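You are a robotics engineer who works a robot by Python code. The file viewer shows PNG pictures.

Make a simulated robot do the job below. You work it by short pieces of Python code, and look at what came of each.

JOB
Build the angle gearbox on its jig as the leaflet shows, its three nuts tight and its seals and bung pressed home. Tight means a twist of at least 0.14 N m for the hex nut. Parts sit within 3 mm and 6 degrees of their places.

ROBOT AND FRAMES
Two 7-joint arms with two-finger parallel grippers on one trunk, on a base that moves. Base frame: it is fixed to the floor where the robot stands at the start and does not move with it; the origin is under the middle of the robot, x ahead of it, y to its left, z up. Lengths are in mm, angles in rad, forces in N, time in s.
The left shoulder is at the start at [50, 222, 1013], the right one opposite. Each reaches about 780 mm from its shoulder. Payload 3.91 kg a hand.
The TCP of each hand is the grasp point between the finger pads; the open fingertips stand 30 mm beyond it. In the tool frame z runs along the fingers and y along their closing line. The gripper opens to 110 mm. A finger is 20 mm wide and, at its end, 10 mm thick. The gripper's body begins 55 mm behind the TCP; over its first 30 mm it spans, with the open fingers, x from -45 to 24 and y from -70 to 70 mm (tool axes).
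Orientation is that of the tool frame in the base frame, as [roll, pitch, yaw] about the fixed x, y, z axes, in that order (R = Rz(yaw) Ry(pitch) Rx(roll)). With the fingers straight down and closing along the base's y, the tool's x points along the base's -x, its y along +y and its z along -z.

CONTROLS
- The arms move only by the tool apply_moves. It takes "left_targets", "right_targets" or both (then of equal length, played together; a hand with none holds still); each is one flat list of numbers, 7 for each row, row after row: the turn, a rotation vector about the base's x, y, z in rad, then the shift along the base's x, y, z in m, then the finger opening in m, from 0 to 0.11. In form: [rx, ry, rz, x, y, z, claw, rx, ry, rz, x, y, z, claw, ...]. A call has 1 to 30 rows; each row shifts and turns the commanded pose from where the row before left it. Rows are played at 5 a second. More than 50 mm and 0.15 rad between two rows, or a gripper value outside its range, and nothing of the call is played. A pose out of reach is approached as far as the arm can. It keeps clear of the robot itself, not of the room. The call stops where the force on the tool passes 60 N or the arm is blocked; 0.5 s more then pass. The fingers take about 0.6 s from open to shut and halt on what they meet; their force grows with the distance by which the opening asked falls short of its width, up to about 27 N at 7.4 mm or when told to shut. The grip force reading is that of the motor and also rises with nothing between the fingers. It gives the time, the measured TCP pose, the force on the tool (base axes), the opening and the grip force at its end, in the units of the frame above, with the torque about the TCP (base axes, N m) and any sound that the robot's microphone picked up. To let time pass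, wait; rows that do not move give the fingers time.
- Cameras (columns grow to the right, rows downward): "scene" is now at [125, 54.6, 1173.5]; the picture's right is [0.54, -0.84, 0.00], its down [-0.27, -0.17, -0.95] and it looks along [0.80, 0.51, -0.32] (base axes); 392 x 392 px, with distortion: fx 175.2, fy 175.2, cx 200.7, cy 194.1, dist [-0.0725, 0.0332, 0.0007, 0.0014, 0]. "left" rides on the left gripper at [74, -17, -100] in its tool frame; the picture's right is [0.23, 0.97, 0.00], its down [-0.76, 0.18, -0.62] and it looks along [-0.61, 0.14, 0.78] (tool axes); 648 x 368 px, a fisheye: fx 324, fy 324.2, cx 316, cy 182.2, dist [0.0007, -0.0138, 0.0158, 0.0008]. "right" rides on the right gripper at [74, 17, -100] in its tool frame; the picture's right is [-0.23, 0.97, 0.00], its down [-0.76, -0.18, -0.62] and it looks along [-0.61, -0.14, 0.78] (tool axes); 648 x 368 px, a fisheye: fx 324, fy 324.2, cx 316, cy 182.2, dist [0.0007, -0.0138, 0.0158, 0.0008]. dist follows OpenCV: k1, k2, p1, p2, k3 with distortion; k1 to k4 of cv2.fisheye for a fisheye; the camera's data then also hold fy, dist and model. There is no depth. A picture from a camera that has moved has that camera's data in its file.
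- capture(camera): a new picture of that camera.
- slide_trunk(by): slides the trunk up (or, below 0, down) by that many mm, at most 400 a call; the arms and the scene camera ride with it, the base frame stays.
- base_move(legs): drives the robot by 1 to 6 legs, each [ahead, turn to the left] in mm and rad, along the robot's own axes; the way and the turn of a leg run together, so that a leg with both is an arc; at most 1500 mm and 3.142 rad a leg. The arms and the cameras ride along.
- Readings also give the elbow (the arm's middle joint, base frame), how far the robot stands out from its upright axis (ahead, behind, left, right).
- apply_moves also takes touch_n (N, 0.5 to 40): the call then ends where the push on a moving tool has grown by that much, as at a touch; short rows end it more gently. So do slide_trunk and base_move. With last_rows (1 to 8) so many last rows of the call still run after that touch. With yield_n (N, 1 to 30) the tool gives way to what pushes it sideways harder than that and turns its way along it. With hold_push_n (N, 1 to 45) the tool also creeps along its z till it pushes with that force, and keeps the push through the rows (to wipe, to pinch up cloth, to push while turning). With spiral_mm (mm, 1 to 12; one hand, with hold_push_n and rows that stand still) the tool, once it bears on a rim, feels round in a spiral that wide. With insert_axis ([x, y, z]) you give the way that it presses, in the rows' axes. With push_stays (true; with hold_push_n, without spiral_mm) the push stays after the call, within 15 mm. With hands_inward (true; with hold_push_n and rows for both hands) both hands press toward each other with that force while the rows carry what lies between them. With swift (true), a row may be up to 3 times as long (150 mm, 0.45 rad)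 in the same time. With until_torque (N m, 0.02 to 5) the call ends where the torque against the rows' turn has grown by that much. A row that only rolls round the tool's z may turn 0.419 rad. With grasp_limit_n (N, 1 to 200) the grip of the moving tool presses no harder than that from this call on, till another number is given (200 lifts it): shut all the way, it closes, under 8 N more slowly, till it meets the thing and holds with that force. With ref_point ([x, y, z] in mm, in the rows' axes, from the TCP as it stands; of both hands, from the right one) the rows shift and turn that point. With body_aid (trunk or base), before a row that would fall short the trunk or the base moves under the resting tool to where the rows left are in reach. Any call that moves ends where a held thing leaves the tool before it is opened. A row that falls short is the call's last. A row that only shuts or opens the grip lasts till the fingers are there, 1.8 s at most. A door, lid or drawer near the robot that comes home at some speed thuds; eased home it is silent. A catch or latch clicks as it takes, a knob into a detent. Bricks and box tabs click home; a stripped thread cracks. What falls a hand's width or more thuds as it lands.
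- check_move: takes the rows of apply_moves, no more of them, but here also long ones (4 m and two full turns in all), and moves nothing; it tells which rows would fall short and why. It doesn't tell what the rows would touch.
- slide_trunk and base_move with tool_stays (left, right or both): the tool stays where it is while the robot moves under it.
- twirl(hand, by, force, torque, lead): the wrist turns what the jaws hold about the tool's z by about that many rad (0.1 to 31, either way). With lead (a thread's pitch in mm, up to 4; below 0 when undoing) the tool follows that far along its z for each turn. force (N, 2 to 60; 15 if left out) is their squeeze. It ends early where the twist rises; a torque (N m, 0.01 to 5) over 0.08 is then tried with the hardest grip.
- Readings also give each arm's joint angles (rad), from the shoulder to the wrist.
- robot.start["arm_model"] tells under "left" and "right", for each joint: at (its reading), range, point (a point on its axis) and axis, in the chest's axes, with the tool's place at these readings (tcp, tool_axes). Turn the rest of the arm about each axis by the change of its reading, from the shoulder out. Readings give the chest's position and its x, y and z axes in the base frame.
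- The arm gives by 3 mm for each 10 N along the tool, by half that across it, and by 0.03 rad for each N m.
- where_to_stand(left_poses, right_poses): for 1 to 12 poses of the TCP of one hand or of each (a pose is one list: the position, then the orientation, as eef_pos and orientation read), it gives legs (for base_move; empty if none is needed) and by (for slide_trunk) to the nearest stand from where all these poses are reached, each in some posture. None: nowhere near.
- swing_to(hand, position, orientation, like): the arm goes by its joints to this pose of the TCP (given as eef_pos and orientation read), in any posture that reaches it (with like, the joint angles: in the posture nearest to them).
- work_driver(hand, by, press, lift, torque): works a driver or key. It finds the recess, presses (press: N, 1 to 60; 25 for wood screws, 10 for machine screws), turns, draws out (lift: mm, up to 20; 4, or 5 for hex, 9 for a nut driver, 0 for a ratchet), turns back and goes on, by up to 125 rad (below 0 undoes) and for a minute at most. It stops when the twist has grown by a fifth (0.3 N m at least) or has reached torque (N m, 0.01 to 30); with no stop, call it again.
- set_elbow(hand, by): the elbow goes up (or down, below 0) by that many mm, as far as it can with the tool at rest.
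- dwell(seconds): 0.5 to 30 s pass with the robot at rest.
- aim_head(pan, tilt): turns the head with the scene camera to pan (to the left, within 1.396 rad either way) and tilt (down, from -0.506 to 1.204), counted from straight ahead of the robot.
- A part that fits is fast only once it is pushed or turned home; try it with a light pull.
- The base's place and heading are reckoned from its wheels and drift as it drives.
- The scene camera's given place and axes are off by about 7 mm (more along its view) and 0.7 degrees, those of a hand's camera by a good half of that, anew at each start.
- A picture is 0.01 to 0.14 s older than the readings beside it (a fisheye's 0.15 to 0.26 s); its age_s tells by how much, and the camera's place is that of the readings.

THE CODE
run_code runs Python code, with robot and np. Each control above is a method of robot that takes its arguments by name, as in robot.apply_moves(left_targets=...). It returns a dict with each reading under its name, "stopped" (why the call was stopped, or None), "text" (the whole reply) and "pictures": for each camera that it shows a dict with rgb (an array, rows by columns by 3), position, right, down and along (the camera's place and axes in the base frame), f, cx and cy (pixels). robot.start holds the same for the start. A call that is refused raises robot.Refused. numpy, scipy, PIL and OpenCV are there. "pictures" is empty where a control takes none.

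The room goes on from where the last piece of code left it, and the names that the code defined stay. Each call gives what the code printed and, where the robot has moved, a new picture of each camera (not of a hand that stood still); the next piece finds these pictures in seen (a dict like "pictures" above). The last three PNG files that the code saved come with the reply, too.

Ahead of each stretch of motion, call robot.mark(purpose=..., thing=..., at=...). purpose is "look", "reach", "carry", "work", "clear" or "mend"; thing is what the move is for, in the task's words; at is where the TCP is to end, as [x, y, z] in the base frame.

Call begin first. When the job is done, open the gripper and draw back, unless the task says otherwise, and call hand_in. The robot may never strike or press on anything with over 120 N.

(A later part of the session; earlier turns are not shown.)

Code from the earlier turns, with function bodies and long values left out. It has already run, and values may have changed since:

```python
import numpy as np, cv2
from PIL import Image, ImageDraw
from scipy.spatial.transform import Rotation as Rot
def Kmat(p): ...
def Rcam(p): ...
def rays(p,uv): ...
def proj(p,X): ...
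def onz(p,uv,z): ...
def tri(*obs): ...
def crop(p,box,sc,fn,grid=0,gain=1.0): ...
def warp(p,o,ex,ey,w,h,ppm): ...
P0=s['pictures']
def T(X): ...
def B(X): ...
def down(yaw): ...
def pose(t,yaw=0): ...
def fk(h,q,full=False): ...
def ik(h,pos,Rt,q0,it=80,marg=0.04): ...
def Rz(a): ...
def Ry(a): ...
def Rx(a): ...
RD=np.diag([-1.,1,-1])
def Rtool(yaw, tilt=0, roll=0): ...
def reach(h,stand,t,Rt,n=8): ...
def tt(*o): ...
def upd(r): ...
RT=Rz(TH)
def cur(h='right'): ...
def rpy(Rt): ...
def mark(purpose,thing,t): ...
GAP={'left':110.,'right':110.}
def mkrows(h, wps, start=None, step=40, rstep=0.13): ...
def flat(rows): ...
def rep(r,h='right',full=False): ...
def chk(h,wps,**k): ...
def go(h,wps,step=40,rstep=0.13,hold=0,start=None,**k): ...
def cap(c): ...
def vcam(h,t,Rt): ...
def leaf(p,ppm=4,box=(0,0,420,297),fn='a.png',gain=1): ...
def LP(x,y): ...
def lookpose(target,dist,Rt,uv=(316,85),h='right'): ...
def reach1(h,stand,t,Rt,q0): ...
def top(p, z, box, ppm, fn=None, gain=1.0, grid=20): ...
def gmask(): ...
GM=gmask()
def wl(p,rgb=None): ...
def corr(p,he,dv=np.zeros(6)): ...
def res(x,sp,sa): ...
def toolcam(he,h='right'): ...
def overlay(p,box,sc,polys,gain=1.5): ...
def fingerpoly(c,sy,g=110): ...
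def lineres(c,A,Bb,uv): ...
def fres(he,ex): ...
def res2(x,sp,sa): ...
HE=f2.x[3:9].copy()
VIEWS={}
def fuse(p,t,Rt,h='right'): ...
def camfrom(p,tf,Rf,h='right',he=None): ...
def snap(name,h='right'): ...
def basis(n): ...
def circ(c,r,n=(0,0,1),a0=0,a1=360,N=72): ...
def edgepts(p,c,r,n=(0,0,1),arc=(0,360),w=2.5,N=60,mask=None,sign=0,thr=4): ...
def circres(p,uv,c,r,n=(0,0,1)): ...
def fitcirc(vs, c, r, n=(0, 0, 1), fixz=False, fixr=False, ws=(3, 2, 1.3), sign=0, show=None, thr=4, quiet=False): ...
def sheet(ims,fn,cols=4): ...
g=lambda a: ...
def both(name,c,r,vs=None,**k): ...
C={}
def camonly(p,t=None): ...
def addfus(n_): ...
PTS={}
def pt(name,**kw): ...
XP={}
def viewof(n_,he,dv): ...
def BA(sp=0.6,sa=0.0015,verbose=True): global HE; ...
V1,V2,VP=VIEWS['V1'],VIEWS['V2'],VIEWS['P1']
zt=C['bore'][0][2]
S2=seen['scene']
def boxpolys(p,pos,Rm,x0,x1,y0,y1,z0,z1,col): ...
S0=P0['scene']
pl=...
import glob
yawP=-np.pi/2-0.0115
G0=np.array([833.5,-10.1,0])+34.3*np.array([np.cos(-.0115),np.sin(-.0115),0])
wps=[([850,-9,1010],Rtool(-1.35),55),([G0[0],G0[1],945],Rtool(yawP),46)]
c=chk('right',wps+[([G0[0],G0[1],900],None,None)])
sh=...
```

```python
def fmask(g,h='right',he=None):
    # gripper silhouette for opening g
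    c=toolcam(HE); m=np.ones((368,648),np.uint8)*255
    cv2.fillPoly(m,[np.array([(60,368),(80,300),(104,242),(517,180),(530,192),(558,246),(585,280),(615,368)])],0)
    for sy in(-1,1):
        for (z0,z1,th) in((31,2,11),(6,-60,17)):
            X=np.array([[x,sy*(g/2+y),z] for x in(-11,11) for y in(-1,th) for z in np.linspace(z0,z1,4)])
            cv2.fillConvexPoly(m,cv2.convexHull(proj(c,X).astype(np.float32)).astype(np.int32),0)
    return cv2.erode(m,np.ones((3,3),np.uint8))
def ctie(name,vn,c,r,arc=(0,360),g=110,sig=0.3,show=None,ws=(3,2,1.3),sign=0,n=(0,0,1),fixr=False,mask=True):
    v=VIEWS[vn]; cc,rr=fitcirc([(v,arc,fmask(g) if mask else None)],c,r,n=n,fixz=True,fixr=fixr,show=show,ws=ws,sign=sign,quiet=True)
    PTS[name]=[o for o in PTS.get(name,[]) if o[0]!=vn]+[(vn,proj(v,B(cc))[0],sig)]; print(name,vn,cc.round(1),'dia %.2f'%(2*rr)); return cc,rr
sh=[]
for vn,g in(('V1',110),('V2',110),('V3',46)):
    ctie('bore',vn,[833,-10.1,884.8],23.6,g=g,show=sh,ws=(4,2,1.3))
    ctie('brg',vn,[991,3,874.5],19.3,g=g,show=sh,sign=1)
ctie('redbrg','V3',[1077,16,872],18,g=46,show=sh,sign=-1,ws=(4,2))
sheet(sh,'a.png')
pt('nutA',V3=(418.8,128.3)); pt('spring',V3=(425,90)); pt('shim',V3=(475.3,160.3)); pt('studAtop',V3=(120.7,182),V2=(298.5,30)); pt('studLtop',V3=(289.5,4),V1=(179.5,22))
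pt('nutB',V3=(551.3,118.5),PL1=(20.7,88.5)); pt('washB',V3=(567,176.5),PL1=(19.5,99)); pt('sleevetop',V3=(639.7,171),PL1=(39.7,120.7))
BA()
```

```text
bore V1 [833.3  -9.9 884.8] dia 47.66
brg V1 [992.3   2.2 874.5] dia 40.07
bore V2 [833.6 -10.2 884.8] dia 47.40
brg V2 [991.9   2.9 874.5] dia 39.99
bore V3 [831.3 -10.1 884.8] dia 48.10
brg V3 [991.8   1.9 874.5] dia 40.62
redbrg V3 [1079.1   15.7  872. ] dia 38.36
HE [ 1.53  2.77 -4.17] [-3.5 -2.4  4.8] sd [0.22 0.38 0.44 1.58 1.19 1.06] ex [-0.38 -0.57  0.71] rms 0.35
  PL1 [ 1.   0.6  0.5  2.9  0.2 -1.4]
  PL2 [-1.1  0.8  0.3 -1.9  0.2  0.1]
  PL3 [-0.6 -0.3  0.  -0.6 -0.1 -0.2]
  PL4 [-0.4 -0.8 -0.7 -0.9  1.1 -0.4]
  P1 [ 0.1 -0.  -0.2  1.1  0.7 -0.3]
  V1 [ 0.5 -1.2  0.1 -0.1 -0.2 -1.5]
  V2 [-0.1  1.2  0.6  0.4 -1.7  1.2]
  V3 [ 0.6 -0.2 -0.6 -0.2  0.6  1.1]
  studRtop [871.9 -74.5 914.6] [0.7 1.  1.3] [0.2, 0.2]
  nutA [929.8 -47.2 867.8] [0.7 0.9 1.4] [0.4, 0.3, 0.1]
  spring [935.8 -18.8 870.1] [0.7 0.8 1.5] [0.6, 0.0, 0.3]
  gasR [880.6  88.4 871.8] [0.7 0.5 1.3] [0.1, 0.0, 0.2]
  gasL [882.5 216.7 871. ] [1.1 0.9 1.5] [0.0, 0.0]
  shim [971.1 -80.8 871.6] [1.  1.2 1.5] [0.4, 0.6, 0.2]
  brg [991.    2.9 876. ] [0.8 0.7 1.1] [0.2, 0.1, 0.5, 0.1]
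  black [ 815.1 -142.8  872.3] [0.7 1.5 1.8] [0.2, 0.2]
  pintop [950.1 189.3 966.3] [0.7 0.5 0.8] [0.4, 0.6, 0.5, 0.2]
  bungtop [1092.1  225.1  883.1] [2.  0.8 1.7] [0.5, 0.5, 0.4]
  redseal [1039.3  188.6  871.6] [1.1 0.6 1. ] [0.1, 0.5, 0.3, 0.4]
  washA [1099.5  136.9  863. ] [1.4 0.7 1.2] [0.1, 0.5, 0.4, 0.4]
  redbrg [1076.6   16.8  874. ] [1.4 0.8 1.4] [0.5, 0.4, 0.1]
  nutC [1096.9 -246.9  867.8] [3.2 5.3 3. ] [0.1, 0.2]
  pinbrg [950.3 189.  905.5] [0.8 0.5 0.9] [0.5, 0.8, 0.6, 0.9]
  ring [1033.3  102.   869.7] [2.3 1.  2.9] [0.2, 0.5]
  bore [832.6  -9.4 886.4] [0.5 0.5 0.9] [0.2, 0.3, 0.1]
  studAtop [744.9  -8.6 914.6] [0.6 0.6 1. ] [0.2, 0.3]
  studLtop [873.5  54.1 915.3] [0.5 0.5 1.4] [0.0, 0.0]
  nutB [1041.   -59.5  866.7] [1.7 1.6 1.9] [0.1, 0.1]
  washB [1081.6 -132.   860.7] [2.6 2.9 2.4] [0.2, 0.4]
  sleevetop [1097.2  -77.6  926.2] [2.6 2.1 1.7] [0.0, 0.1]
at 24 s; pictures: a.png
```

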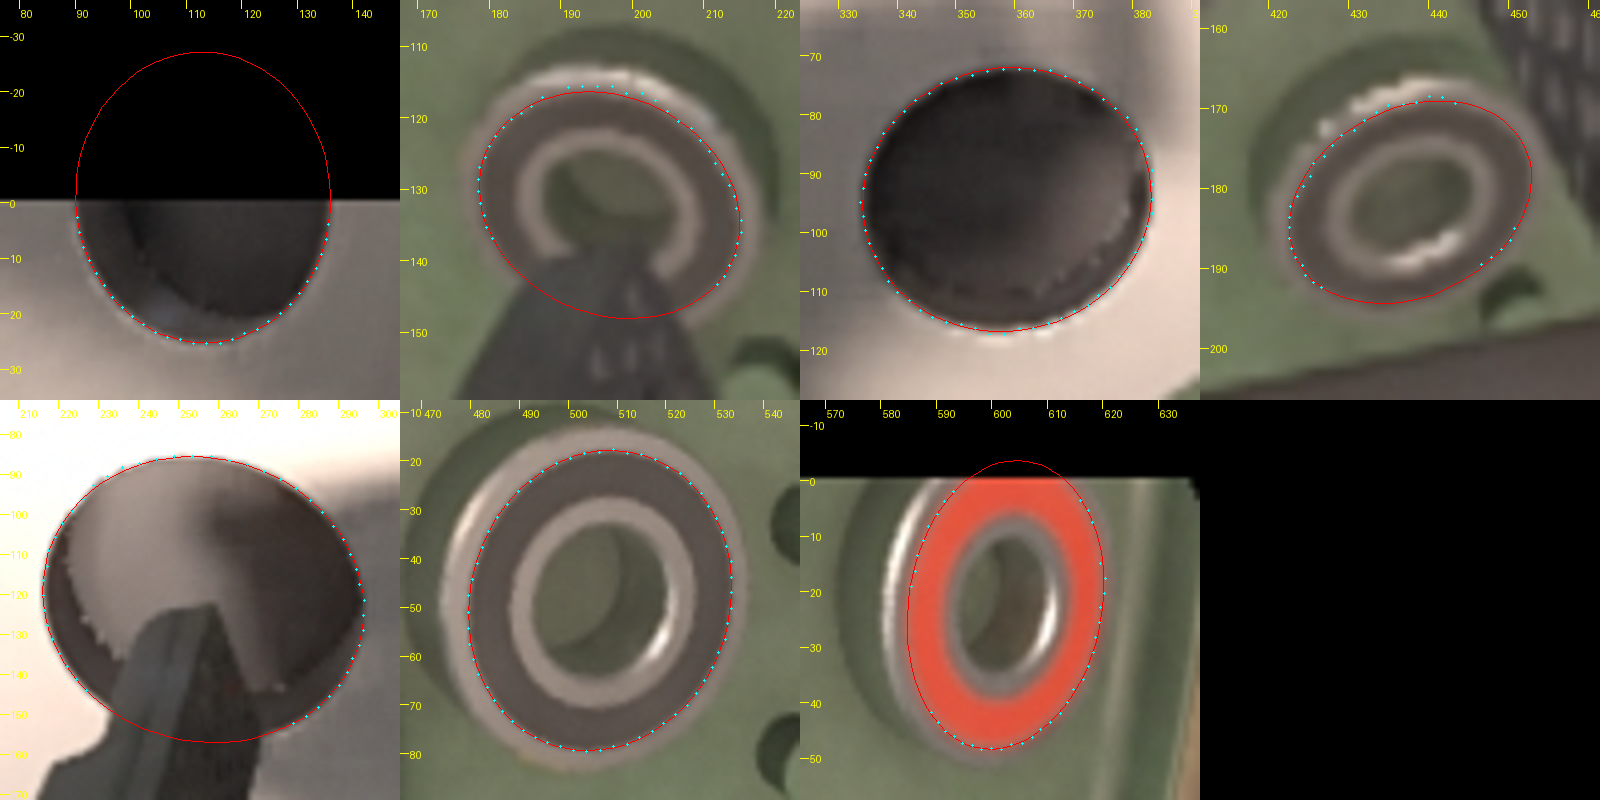

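```python
CMD={'right':(VIEWS['V3']['tcp'].copy(),VIEWS['V3']['Rt'].copy()),'left':cur('left')}
def go(h,wps,step=40,rstep=0.13,hold=0,quiet=False,**k):
    rows,g=mkrows(h,wps,start=CMD[h],step=step,rstep=rstep)
    rows+= [[0]*6+[g/1000]]*hold
    special=any(x in k for x in('hold_push_n','yield_n','spiral_mm','body_aid'))
    while rows:
        ch=rows[:30]; rows=rows[30:]
        r=upd(robot.apply_moves(**{h+'_targets':flat(ch)},**k)); GAP[h]=ch[-1][6]*1000
        p,Rm=CMD[h]
        for w in ch: p=p+RT.T@np.array(w[3:6])*1000; Rm=Rot.from_rotvec(RT.T@np.array(w[:3])).as_matrix()@Rm
        CMD[h]=(p,Rm)
        if r['stopped'] or special: CMD[h]=cur(h)
        if r['stopped']: break
    if not quiet:
        rep(r,h); p,Rm=cur(h); print('   meas-cmd',(p-CMD[h][0]).round(1),(Rot.from_matrix(Rm@CMD[h][1].T).as_rotvec()*1e3).round(0))
    return r
def chk(h,wps,**k):
    rows,g=mkrows(h,wps,start=CMD[h],**k)
    if len(rows)>30: rows,g=mkrows(h,wps,start=CMD[h],step=150,rstep=0.5)
    r=robot.check_move(**{h+'_targets':flat(rows[:30])}); ok='every row' in r['text']
    if not ok: print(len(rows),'rows:',r['text'])
    return ok
G0=XP['bore']+34.3*np.array([np.cos(-.0115),np.sin(-.0115),0]); G0[2]=905.5
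mark('reach','base plate',G0)
r=go('right',[([G0[0],G0[1],922],Rtool(yawP),46,25),(G0,None,46,10)])
if not r['stopped'] and abs(r['right_wrist_force'][2])<4:
    r=go('right',[(None,None,0)],hold=1)
    V4=snap('V4')
    if 20<r['right_finger_gap']<30:
        mark('carry','base plate',[672,386,937])
        r=go('right',[(G0+[0,0,8],None,None,8),(G0+[-8,6,35],None,None,15)],hold=2)
        V5=snap('V5')
        sheet([crop(V4,(60,0,460,260),2,None),crop(V5,(60,0,460,260),2,None)],'a.png')
```

```text
[24.8] right pos [867.3 -10.2 906.1] z [ 0.     0.006 -1.   ] y [ 1.    -0.013  0.   ] F [-0.2  0.4  0. ] Tq [ 0.01 -0.01 -0.02] gap 45.7 grip 0.0 stop None
   q [1.316, 1.803, -1.583, 1.452, 1.665, -1.318, 2.136] elbow [ 618. -142. 1167.] right joints allow a turn about the tool's z of: [0.873, -5.061]
   meas-cmd [ 0.4 -0.4  0.6] [ 6. -0. -1.]
[25.6] right pos [867.5 -10.1 906.2] z [ 0.002  0.006 -1.   ] y [ 1.    -0.013  0.002] F [ 0.1 -0.4 -0.2] Tq [ 0.01 -0.   -0.03] gap 24.4 grip 26.6 stop None
   q [1.316, 1.803, -1.581, 1.452, 1.665, -1.318, 2.136] elbow [ 618. -142. 1167.] right_mean force: [0.42, -0.07, 0.37] | right joints allow a turn about the tool's z of: [0.873, -5.061]
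   meas-cmd [ 0.5 -0.3  0.7] [ 6. -2. -1.]
[26.9] right pos [858.4  -5.  940.8] z [ 0.001  0.003 -1.   ] y [ 1.    -0.009  0.001] F [ 0.7  1.2 -4.7] Tq [-0.02 -0.19  0.01] gap 24.4 grip 26.7 stop None
   q [1.332, 1.838, -1.484, 1.515, 1.644, -1.428, 2.175] elbow [ 609. -149. 1170.] right_mean force: [-0.16, -0.06, -4.78] | right joints allow a turn about the tool's z of: [0.698, -5.061]
   meas-cmd [-0.6 -1.3  0.3] [ 3. -1.  3.]
at 27 s; pictures: scene, right, a.png
```

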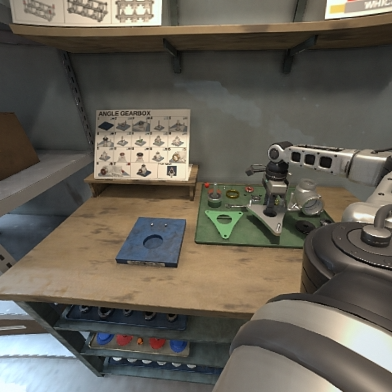

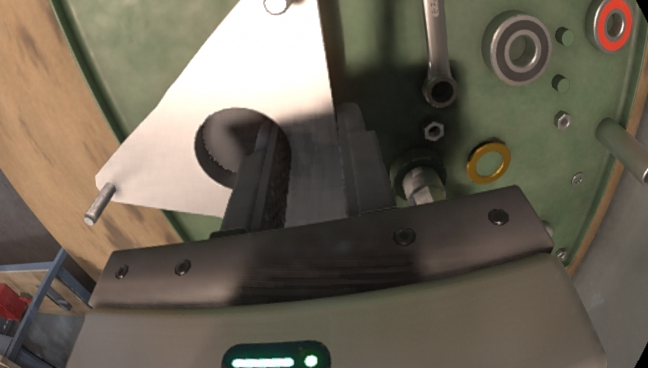

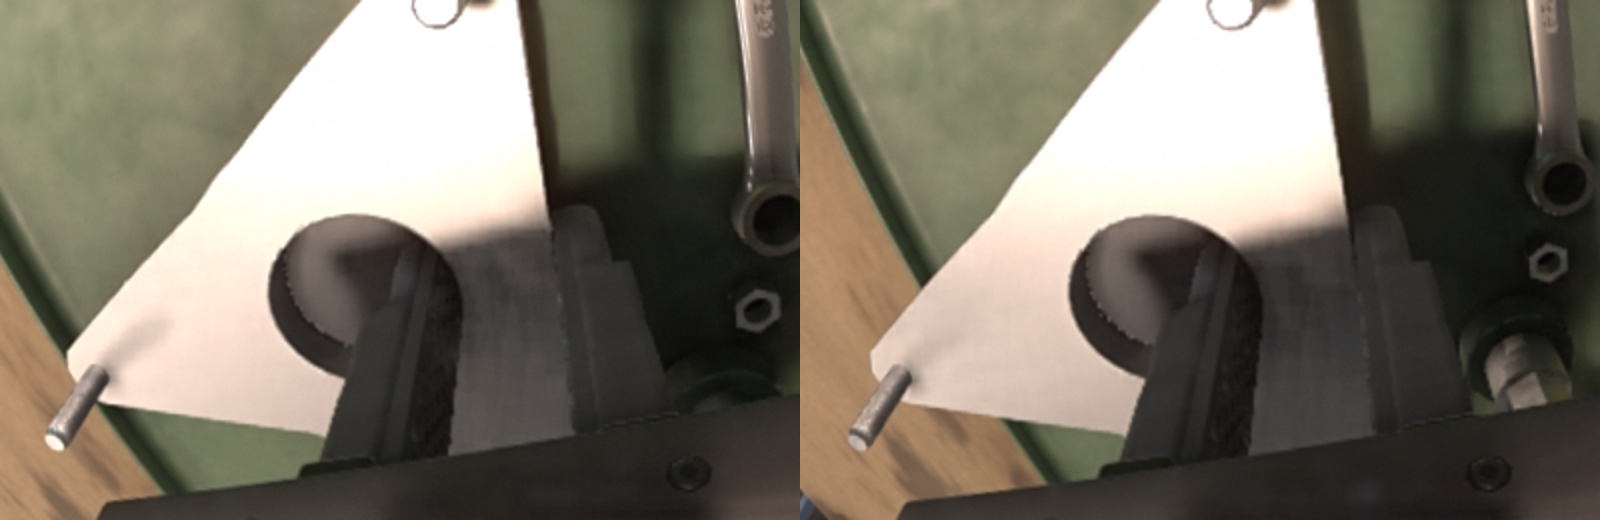

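```python
def intool(v,X): return (np.array(X)-v['tcp'])@v['Rt']
V4=VIEWS['V4'];V5=VIEWS['V5']
for v in (V4,V5):
    z=v['tcp'][2]-19.5; c,rr=fitcirc([(v,(0,360),fmask(24.4))],v['tcp']+[-34.3,0.4,-19.5],23.6,fixz=True); print(intool(v,c))
yawJ=np.pi/2-0.012
JC=np.array([706.2,386,879.])
H=JC-34.3*np.array([np.cos(-.012),np.sin(-.012),0]); H[2]=940
wps=[([810,60,958],Rtool(-1.35),None),([725,240,962],Rtool(0.2),None),([680,360,955],Rtool(1.35),None),(H,Rtool(yawJ),None,15)]
if chk('right',wps):
    r=go('right',wps,step=40,rstep=0.14,hold=2); V6=snap('V6')
    top(V6,879,(610,840,270,500),4,'a.png',1.0,10)
    crop(V6,(0,0,648,260),2.6,'b.png',20,1.15)
```

```text
circle [833.12  -7.77 886.57] dia 47.48 n [30] med res 0.14
[  1.659 -34.129  19.453]
  circle [824.45  -2.22 921.48] dia 47.05 n [30] med res 0.11
[  1.666 -34.236  19.496]
[32.7] right pos [671.7 385.7 939.4] z [ 0.001 -0.001 -1.   ] y [-1.     0.01  -0.001] F [-0.9  0.4 -4.7] Tq [0.01 0.2  0.03] gap 24.4 grip 26.9 stop None
   q [1.41, 0.895, -1.424, 1.761, 1.477, -1.613, 0.211] elbow [ 709.   97. 1119.] right_mean force: [-0.2, 0.05, -5.22] | right joints allow a turn about the tool's z of: [2.793, -3.142]
   meas-cmd [-0.2 -0.7 -0.6] [-1. -1.  2.]
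at 33 s; pictures: scene, right, a.png, b.png
```

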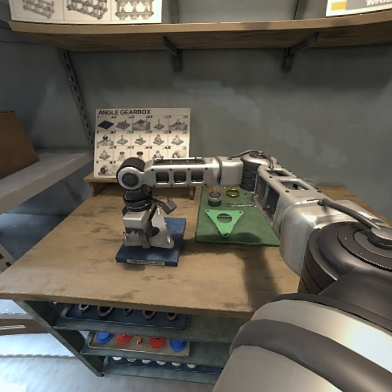

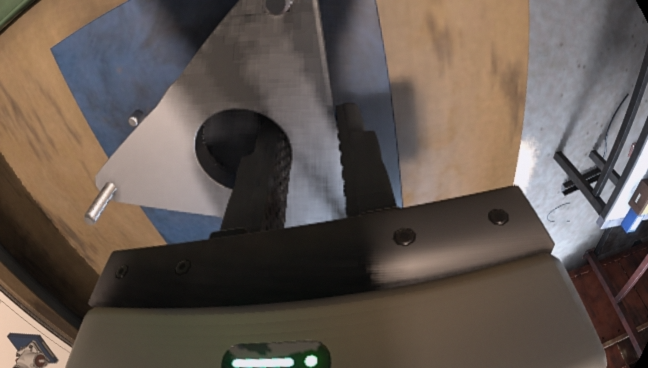

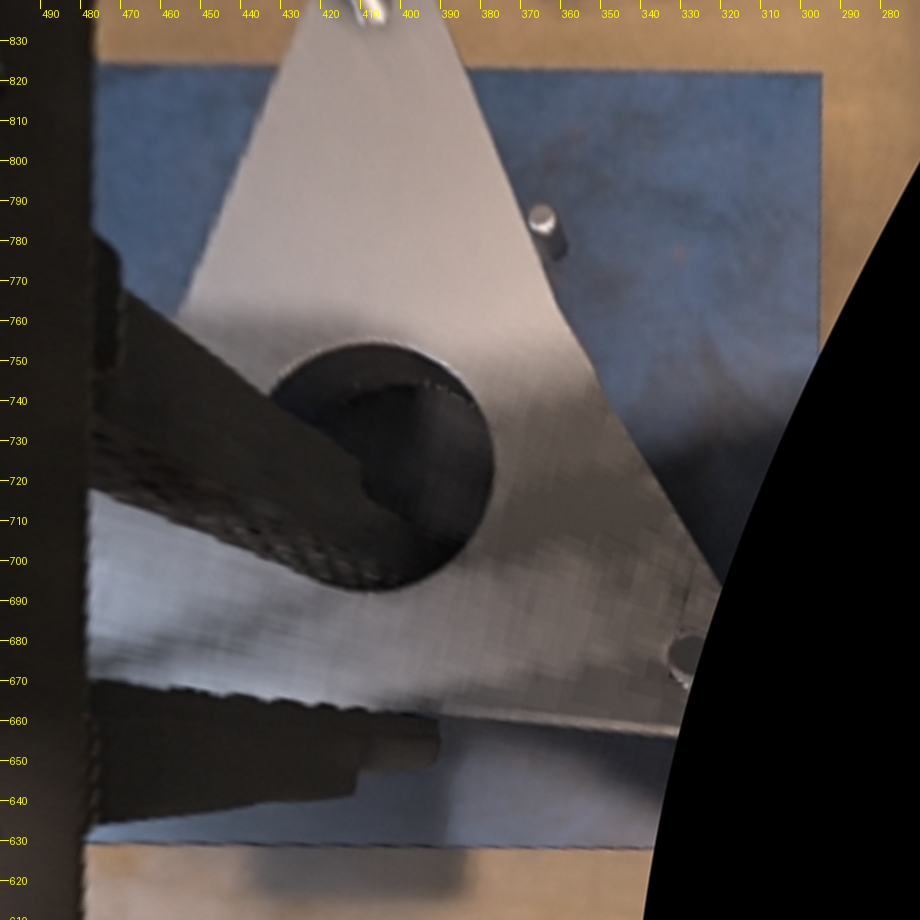

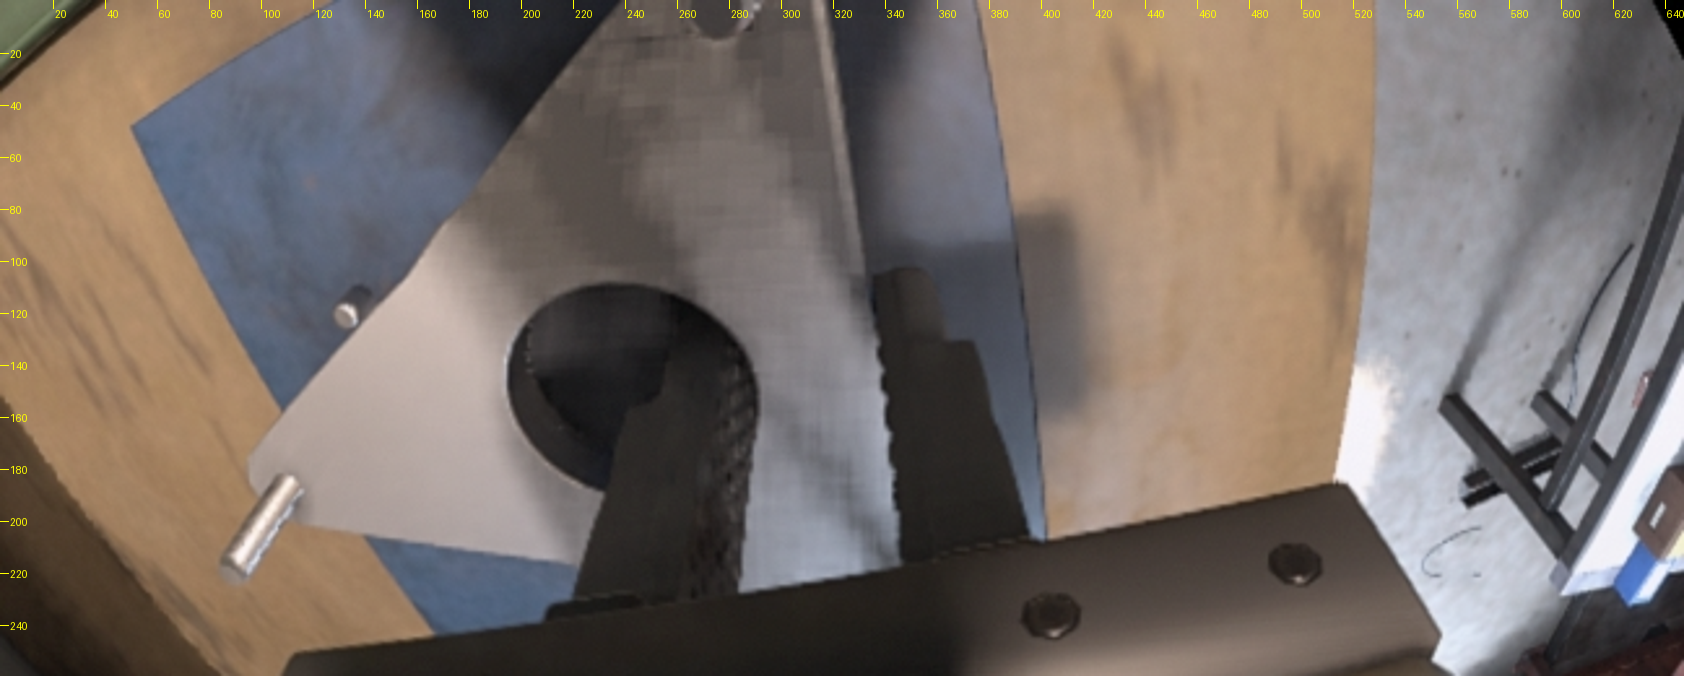

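```python
addfus('V6'); addfus('V5')
pt('jigBR',V6=(49.8,48.2),P1=(89,137.7)); pt('pinR',V6=(132.7,120.2),P1=(119.3,141,0.7))
pt('nutA',V5=(434,130.7)); pt('nutB',V5=(563.3,120.5)); pt('washB',V5=(576.7,179)); pt('spring',V5=(440.5,91))
ctie('brg','V5',[991,3,876],20,g=24.4,sign=1); ctie('shim','V5',[971,-81,871.6],18,g=24.4)
BA(verbose=False); print({k:XP[k].round(1) for k in('jigBR','pinR','nutA','nutB','washB','brg','shim')})
V6,VP=VIEWS['V6'],VIEWS['P1']
for z in (879,881,883):
    print(z,'hole',fitcirc([(VP,(0,360),GM)],[706,385,z],31.5,fixz=True,quiet=True),'front P1',T(onz(VP,[(118.3,54.7),(208.5,113)],z)).round(1).tolist(),'V6',T(onz(V6,[(376,5),(401,200)],z)).round(1).tolist(),'BR',T(onz(VP,(89,137.7),z)).round(1),T(onz(V6,(49.8,48.2),z)).round(1))
c,rr=fitcirc([(V6,(0,360),fmask(24.4))],V6['tcp']+[34.3,-2,-19.5],23.6,fixz=True); print(intool(V6,c),V6['tcp'])
print('apex stud base',T(onz(V6,(111,187.5),c[2]-0.8)))
```

```text
brg V5 [990.6   4.3 876. ] dia 40.14
shim V5 [971.6 -80.5 871.6] dia 37.10
HE [ 1.55  2.85 -4.13] [-3.2 -2.4  4.8] sd [0.22 0.37 0.41 1.52 1.17 1.01] ex [-0.38 -0.61  0.68] rms 0.36
{'jigBR': array([820.2, 294.7, 880.5]), 'pinR': array([774.9, 360. , 891.5]), 'nutA': array([929.8, -46.9, 868. ]), 'nutB': array([1040.6,  -58.6,  867.1]), 'washB': array([1081.4, -131.4,  861. ]), 'brg': array([990.8,   3.4, 876.1]), 'shim': array([971. , -80.4, 872.3])}
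879 hole (array([706.2  , 385.691, 879.   ]), np.float64(31.601252860765648)) front P1 [[631.3, 295.6, 879.0], [633.2, 476.0, 879.0]] V6 [[627.8, 339.4, 879.0], [629.8, 471.4, 879.0]] BR [822.3 294.  879. ] [821.6 294.5 879. ]
881 hole (array([704.624, 386.066, 881.   ]), np.float64(31.457201568289342)) front P1 [[630.1, 296.4, 881.0], [632.0, 476.0, 881.0]] V6 [[628.1, 339.0, 881.0], [630.0, 469.5, 881.0]] BR [820.2 294.8 881. ] [819.6 294.7 881. ]
883 hole (array([703.046, 386.437, 883.   ]), np.float64(31.310488162930245)) front P1 [[628.9, 297.2, 883.0], [630.8, 476.0, 883.0]] V6 [[628.4, 338.7, 883.0], [630.3, 467.6, 883.0]] BR [818.1 295.6 883. ] [817.5 294.9 883. ]
  circle [705.81 384.02 919.74] dia 46.69 n [31] med res 0.14
[  1.367 -34.178  19.511] [671.641 385.747 939.239]
apex stud base [793.925 384.951 918.939]
at 33 s; pictures: none, as the robot has not moved
```

```python
V3=VIEWS['V3']
a=T(onz(V6,(90,218.7),919+28.7)); b=T(onz(V6,(276,3),919.7+28.7)); print(a,b,c)
print('apex angle',np.arctan2(*(a-c)[[1,0]]),'L angle',np.arctan2(*(b-c)[[1,0]]))
a0,b0,c0=XP['studAtop'],XP['studLtop'],XP['bore']; print(np.arctan2(*(c0-a0)[[1,0]]),np.arctan2(*(c0-b0)[[1,0]]),np.linalg.norm((a0-c0)[:2]),np.linalg.norm((b0-c0)[:2]),np.linalg.norm((a-c)[:2]),np.linalg.norm((b-c)[:2]))
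im1=top(V6,919.5,(c[0]-60,c[0]+110,c[1]-80,c[1]+80),5,None,1.0,10)
im2=top(V3,886.4,(c0[0]-110,c0[0]+60,c0[1]-80,c0[1]+80),5,None,1.0,10).rotate(180)
Image.blend(im1,im2,0.4).save('a.png')
```

```text
[791.049 382.999 947.7  ] [665.73  320.855 948.4  ] [705.81  384.022 919.739]
apex angle -0.011998804414555295 L angle -2.1362051593160514
-0.008270760605434165 -2.142851302044834 87.67371878603487 75.46303687661542 85.2452873831198 74.8090663730451
at 33 s; pictures: a.png
```

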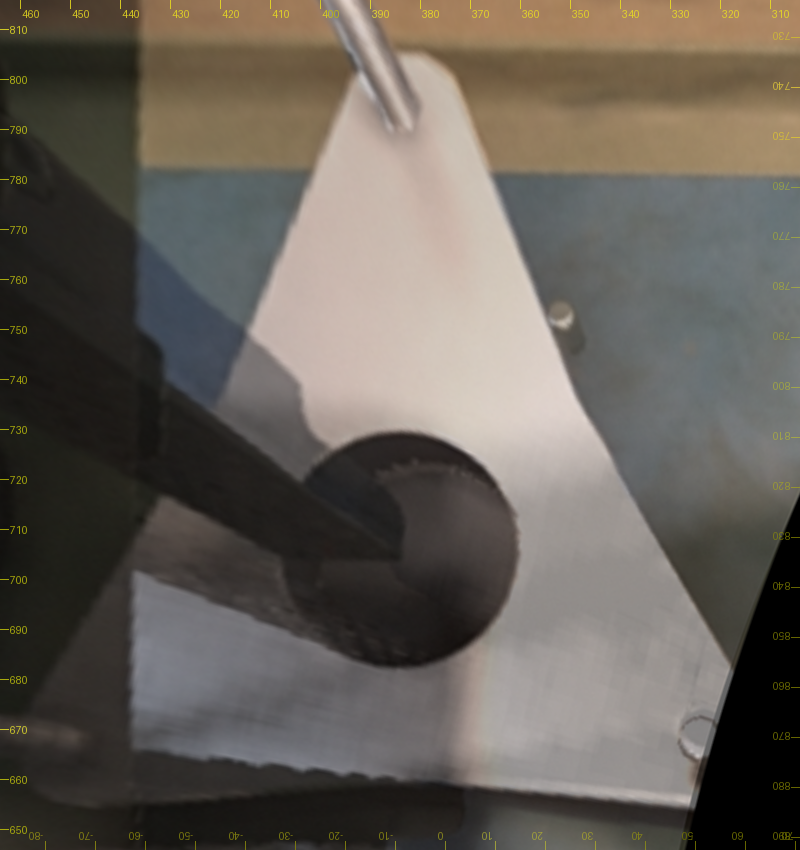

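```python
CMD['right']=(V6['tcp'].copy(),CMD['right'][1])
p=CMD['right'][0]+[-1.5,2.1,0]
mark('carry','base plate',[p[0],p[1],913])
r=go('right',[([p[0],p[1],929],None,None,10),([p[0],p[1],908],None,None,3)],touch_n=7)
print(r['text'][-400:])
```

```text
[34.4] right pos [668.8 387.9 923.7] z [-0.001 -0.001 -1.   ] y [-1.     0.011  0.001] F [ 0.1 -0.6 -5.4] Tq [-0.01  0.22 -0.04] gap 24.4 grip 27.0 stop stopped in row 6 (right hand): the force on the tool changed by as much as was asked; the commanded pose now lies on the row's line, as far along as the tool got
   q [1.381, 0.887, -1.431, 1.756, 1.454, -1.587, 0.216] elbow [ 706.  100. 1113.] right joints allow a turn about the tool's z of: [2.793, -3.142] | stopped in row 6 (right hand): the force on the tool changed by as much as was asked; the commanded pose now lies on the row's line, as far along as the tool got
   meas-cmd [0. 0. 0.] [0. 0. 0.]
ot x, y, heading: [130.4, 232.8, 1.288]
stands out: [506.0, 293.0, 464.0, 506.0]
chest position: [131.2, 234.5, 1148.7]
chest axes: [[0.278, 0.9606, -0.0002], [-0.9606, 0.278, 0.0002], [0.0003, 0.0001, 1.0]]
head pan, tilt: [-0.852, 0.55]
stopped in row 6 (right hand): the force on the tool changed by as much as was asked; the commanded pose now lies on the row's line, as far along as the tool got
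at 34 s; pictures: scene, right
```

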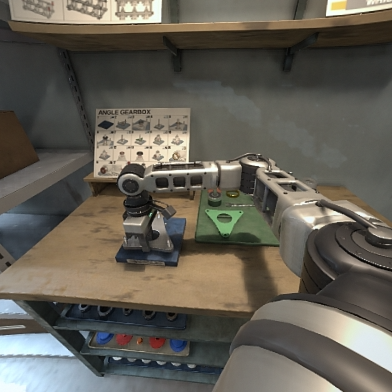

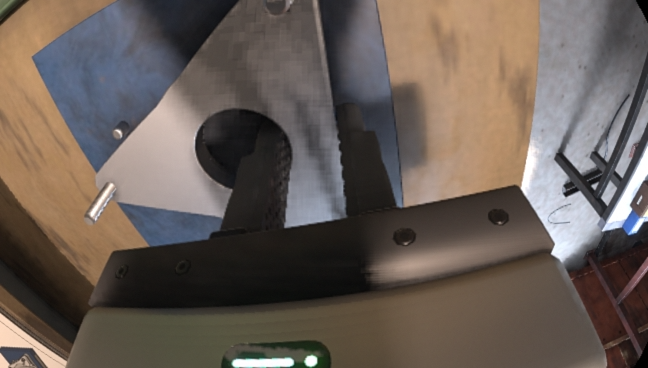

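```python
mark('work','base plate',[670,388,912])
r=go('right',[],hold=3,hold_push_n=10,spiral_mm=4)
V7=snap('V7')
```

```text
[51.7] right pos [669.4 386.8 914.9] z [ 0.012  0.002 -1.   ] y [-0.999  0.033 -0.012] F [-6.3 -4.3  3.7] Tq [ 0.03  0.22 -0.05] gap 24.5 grip 27.3 stop None
   q [1.332, 0.88, -1.4, 1.754, 1.408, -1.587, 0.237] elbow [ 708.  103. 1104.] right_mean force: [0.82, -0.45, 2.52] | right joints allow a turn about the tool's z of: [2.793, -3.142] | the right tool went since the first touch: [-0.2, 0.2, -0.6]
   meas-cmd [0. 0. 0.] [0. 0. 0.]
at 52 s; pictures: scene, right
```

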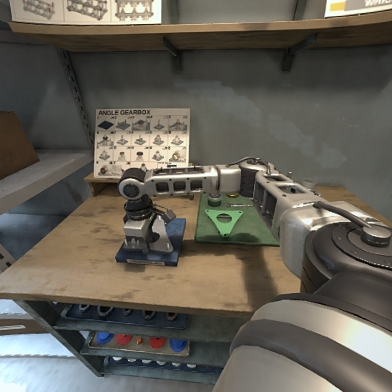

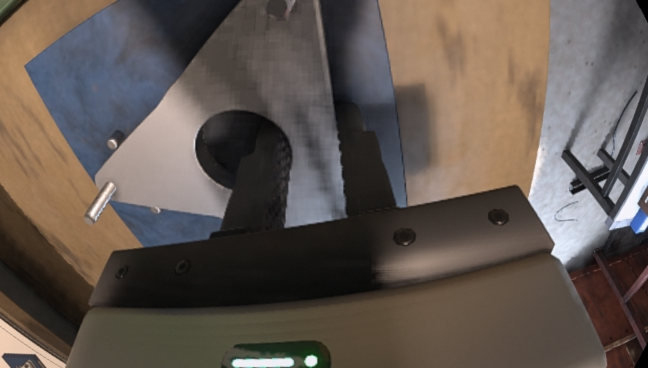

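```python
mark('clear','base plate',[675,370,975])
p=CMD['right'][0]
r=go('right',[(None,None,42),(p+[0,0,22],None,42,22),([690,365,985],Rtool(1.1),62)],hold=1)
V8=snap('V8'); addfus('V8')
crop(V8,(0,0,648,260),2.6,'b.png',20,1.15)
```

```text
[55.1] right pos [693.  369.4 981.5] z [ 0.001  0.001 -1.   ] y [-0.894  0.449 -0.001] F [-0.4 -0.1 -0.6] Tq [ 0.01  0.01 -0.01] gap 62.3 grip 0.1 stop None
   q [1.422, 0.948, -1.3, 1.754, 1.51, -1.731, 0.602] elbow [ 710.   85. 1126.] right joints allow a turn about the tool's z of: [2.269, -3.491]
   meas-cmd [ 3.   4.4 -3.5] [ 1. -1.  6.]
at 55 s; pictures: scene, right, b.png
```

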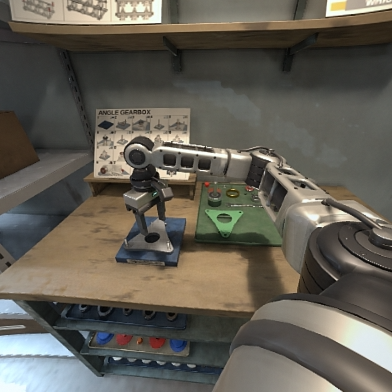

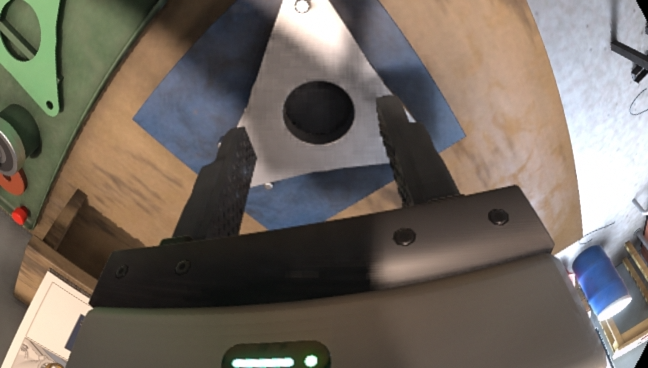

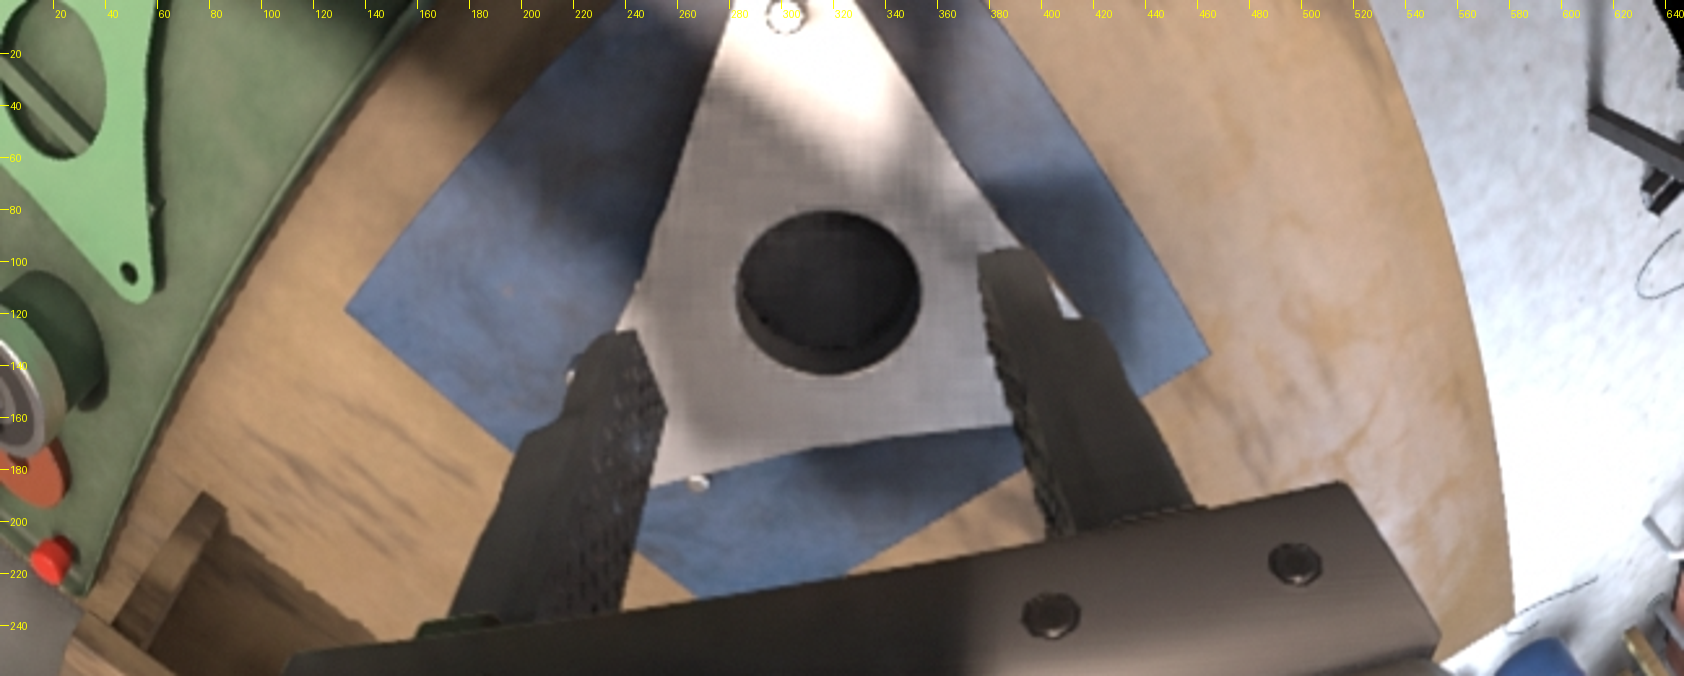

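```python
pt('jigBR',V8=(132,118.7)); pt('jigFL',V8=(465.5,135.3),P1=(208.5,113)); pt('gasL',V8=(49.3,104.3)); pt('bungtop',V8=(18.5,216))
pt('pinL',V8=(268.3,185),P1=(141.3,155,0.7))
BA(verbose=False); print({k:XP[k].round(1) for k in('jigBR','jigFL','pinR','pinL','gasL')},[ (k,[round(float(np.linalg.norm(proj(VIEWS[o[0]],B(XP[k]))[0]-o[1])),1) for o in PTS[k]]) for k in('jigBR','jigFL','gasL','bungtop')])
V8=VIEWS['V8']; V7=VIEWS['V7']; sh=[]
for z in (893,895,897): fitcirc([(V8,(0,360),fmask(62))],[704,386,z],23.6,fixz=True,show=sh if z==895 else None)
cb,rb=fitcirc([(V8,(0,360),fmask(62))],[704,386,895],23.6,fixr=True)
fitcirc([(V8,(0,360),fmask(62)),(V7,(0,360),fmask(24.4))],[704,386,895],23.6,show=sh)
print('stud R top',T(onz(V8,(302,4.5),895+28.7)))
sheet(sh,'a.png'); top(V8,895,(630,820,290,480),5,'b.png',1.2,10)
CMD['right']=(V8['tcp'].copy(),V8['Rt'].copy())
```

```text
HE [ 1.65  2.84 -4.15] [-3.2 -3.1  4.8] sd [0.22 0.36 0.41 1.51 1.15 0.97] ex [-0.38 -0.61  0.69] rms 0.37
{'jigBR': array([818.2, 295.4, 882.4]), 'jigFL': array([629.3, 475.7, 884.7]), 'pinR': array([774.4, 360.2, 892.2]), 'pinL': array([773.8, 409.5, 893. ]), 'gasL': array([882.5, 216.9, 871.1])} [('jigBR', [0.2, 0.1, 0.2]), ('jigFL', [0.1, 0.2]), ('gasL', [0.1, 0.1, 0.2]), ('bungtop', [0.4, 1.0, 0.6, 0.7])]
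  circle [704.47 387.64 893.  ] dia 47.89 n [60] med res 0.10
  circle [703.83 386.86 895.  ] dia 47.40 n [60] med res 0.10
  circle [703.18 386.09 897.  ] dia 46.91 n [60] med res 0.09
  circle [703.57 386.55 895.8 ] dia 47.20 n [60] med res 0.10
  circle [703.38 386.28 896.44] dia 47.09 n [60, 17] med res 0.13
stud R top [661.247 323.77  923.7  ]
at 55 s; pictures: a.png, b.png
```

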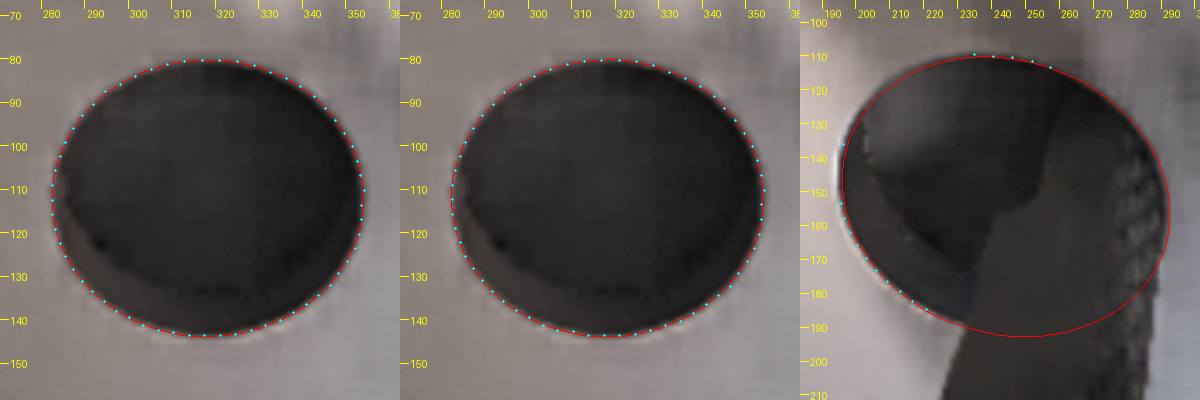

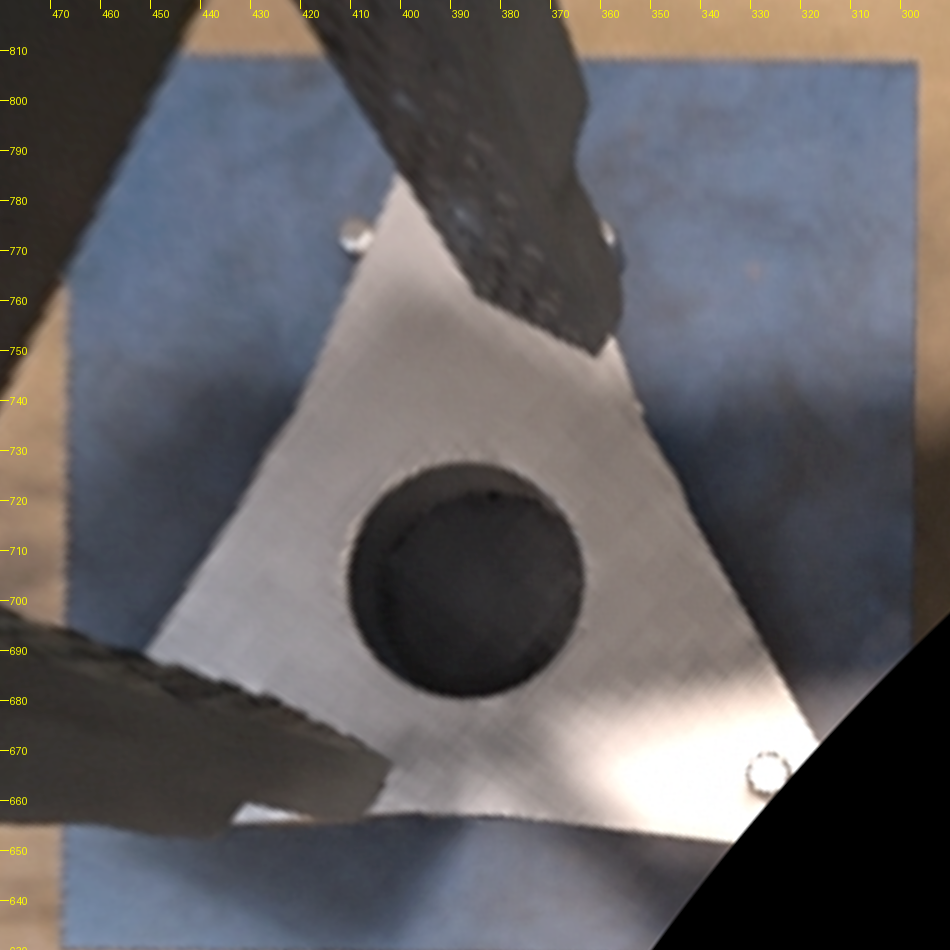

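```python
AX=np.array([703.6,386.5]); ZP=895.5
def at(pnt,Rt,x=0,z=30): return np.array(pnt,float)-Rt@np.array([x,0,z])
def sync(h='right',v=None):
    CMD[h]=(v['tcp'].copy(),v['Rt'].copy()) if v is not None else cur(h)
Rb=Rtool(0.0,0.25); bc=XP['brg'].copy()
Gb=at([bc[0],bc[1],bc[2]-6],Rb,x=4)
wps=[([820,215,1005],Rtool(0.5,0.12),62),([950,45,965],Rtool(0.05,0.25),62),(Gb+[0,0,22],Rb,62,30),(Gb,Rb,62,11)]
if chk('right',wps):
    mark('reach','grey bearing',Gb)
    r=go('right',wps,step=45,hold=1); V9=snap('V9'); addfus('V9')
    c,rr=ctie('brg','V9',bc,20,g=62,sign=1); print(intool(V9,c))
    crop(V9,(0,0,648,260),2.6,'b.png',20,1.15)
```

```text
[58.5] right pos [986.9  -0.6 898.8] z [ 0.246 -0.005 -0.969] y [ 0.004  1.    -0.004] F [ 0.4 -3.9  0.5] Tq [-0.13  0.03 -0.01] gap 62.6 grip 1.8 stop None
   q [1.08, 1.522, -1.309, 0.979, 1.578, -1.141, 0.394] elbow [ 666.  -80. 1140.] right joints allow a turn about the tool's z of: [2.618, -3.316]
   meas-cmd [-0.3 -3.8 -1.2] [-4.  1. -4.]
brg V9 [991.9   4.4 876. ] dia 41.34
[ 0.506  4.537 23.263]
at 59 s; pictures: scene, right, b.png
```

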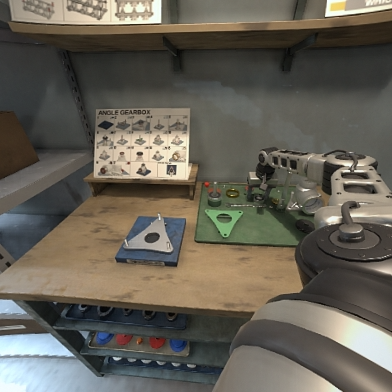

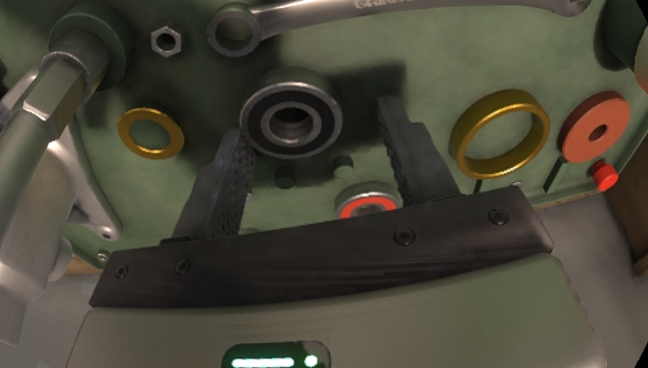

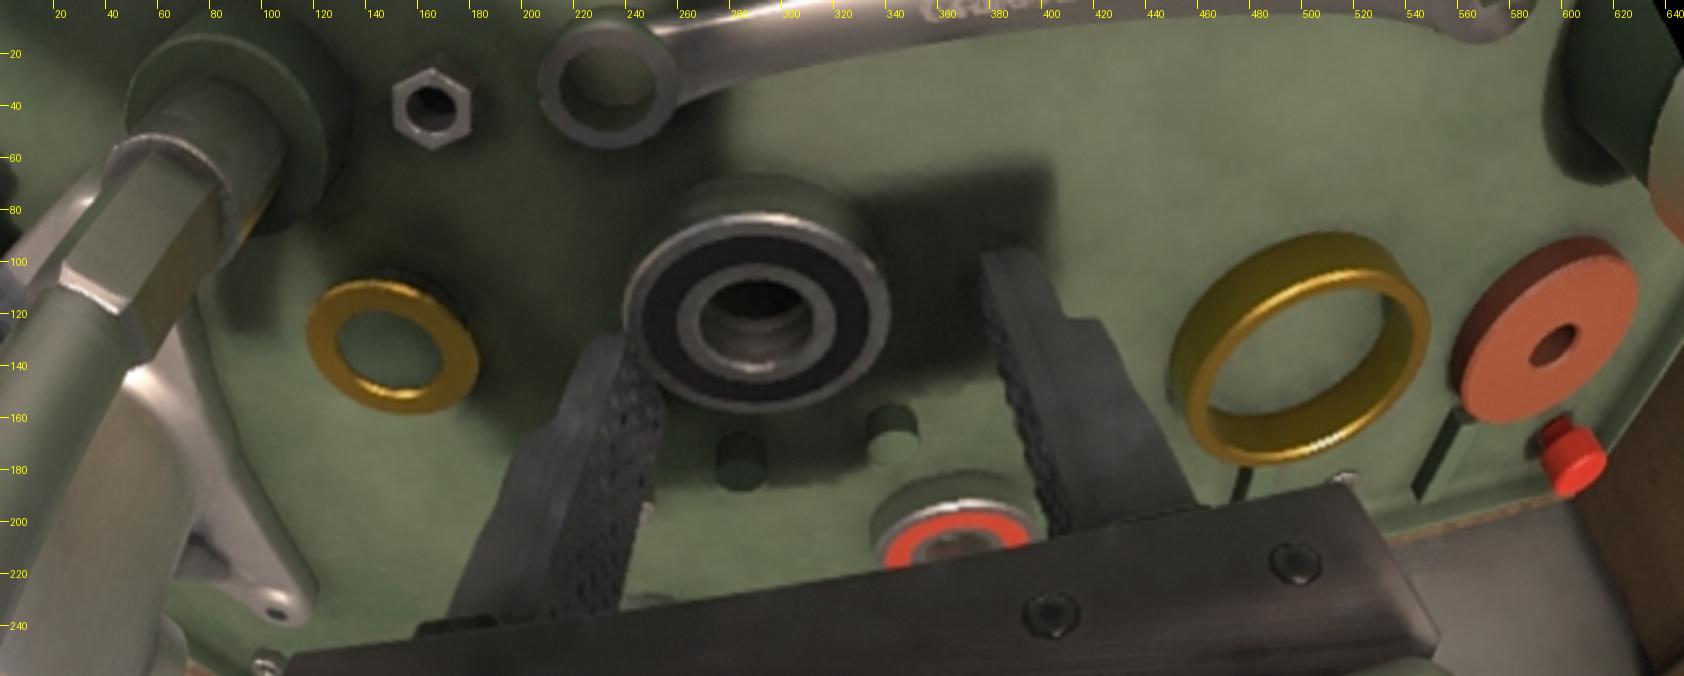

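```python
PTS['brg']=[o for o in PTS['brg'] if o[0]!='V9']
V9=VIEWS['V9']
for k,uv in (('nutA',(165.5,41)),('spring',(233,33)),('shim',(150,133)),('redseal',(597,131.5)),('bungtop',(610,179)),('brg',(291,123))):
    print(k,proj(V9,B(XP[k]))[0].round(1),uv,T(onz(V9,uv,XP[k][2])).round(1),XP[k].round(1))
crop(V9,(190,50,430,240),6,'a.png',10,1.8)
p=cap('scene'); crop(p,(220,130,340,250),9,'b.png',10,1.3)
```

```text
nutA [161.8  42.8] (165.5, 41) [929.6 -45.1 867.9] [929.7 -47.  867.9]
spring [229.4  33.5] (233, 33) [935.7 -17.  870.1] [935.4 -18.4 870.1]
shim [146.8 137.4] (150, 133) [968.9 -76.9 872.3] [970.9 -80.5 872.3]
redseal [599.6 135.2] (597, 131.5) [1034.4  183.5  871.6] [1039.   188.7  871.6]
bungtop [608.2 182.7] (610, 179) [1088.6  224.6  880.3] [1094.3  225.9  880.3]
brg [319.1 131.7] (291, 123) [982.   -7.5 876. ] [990.8   3.2 876. ]
at 59 s; pictures: a.png, b.png
```

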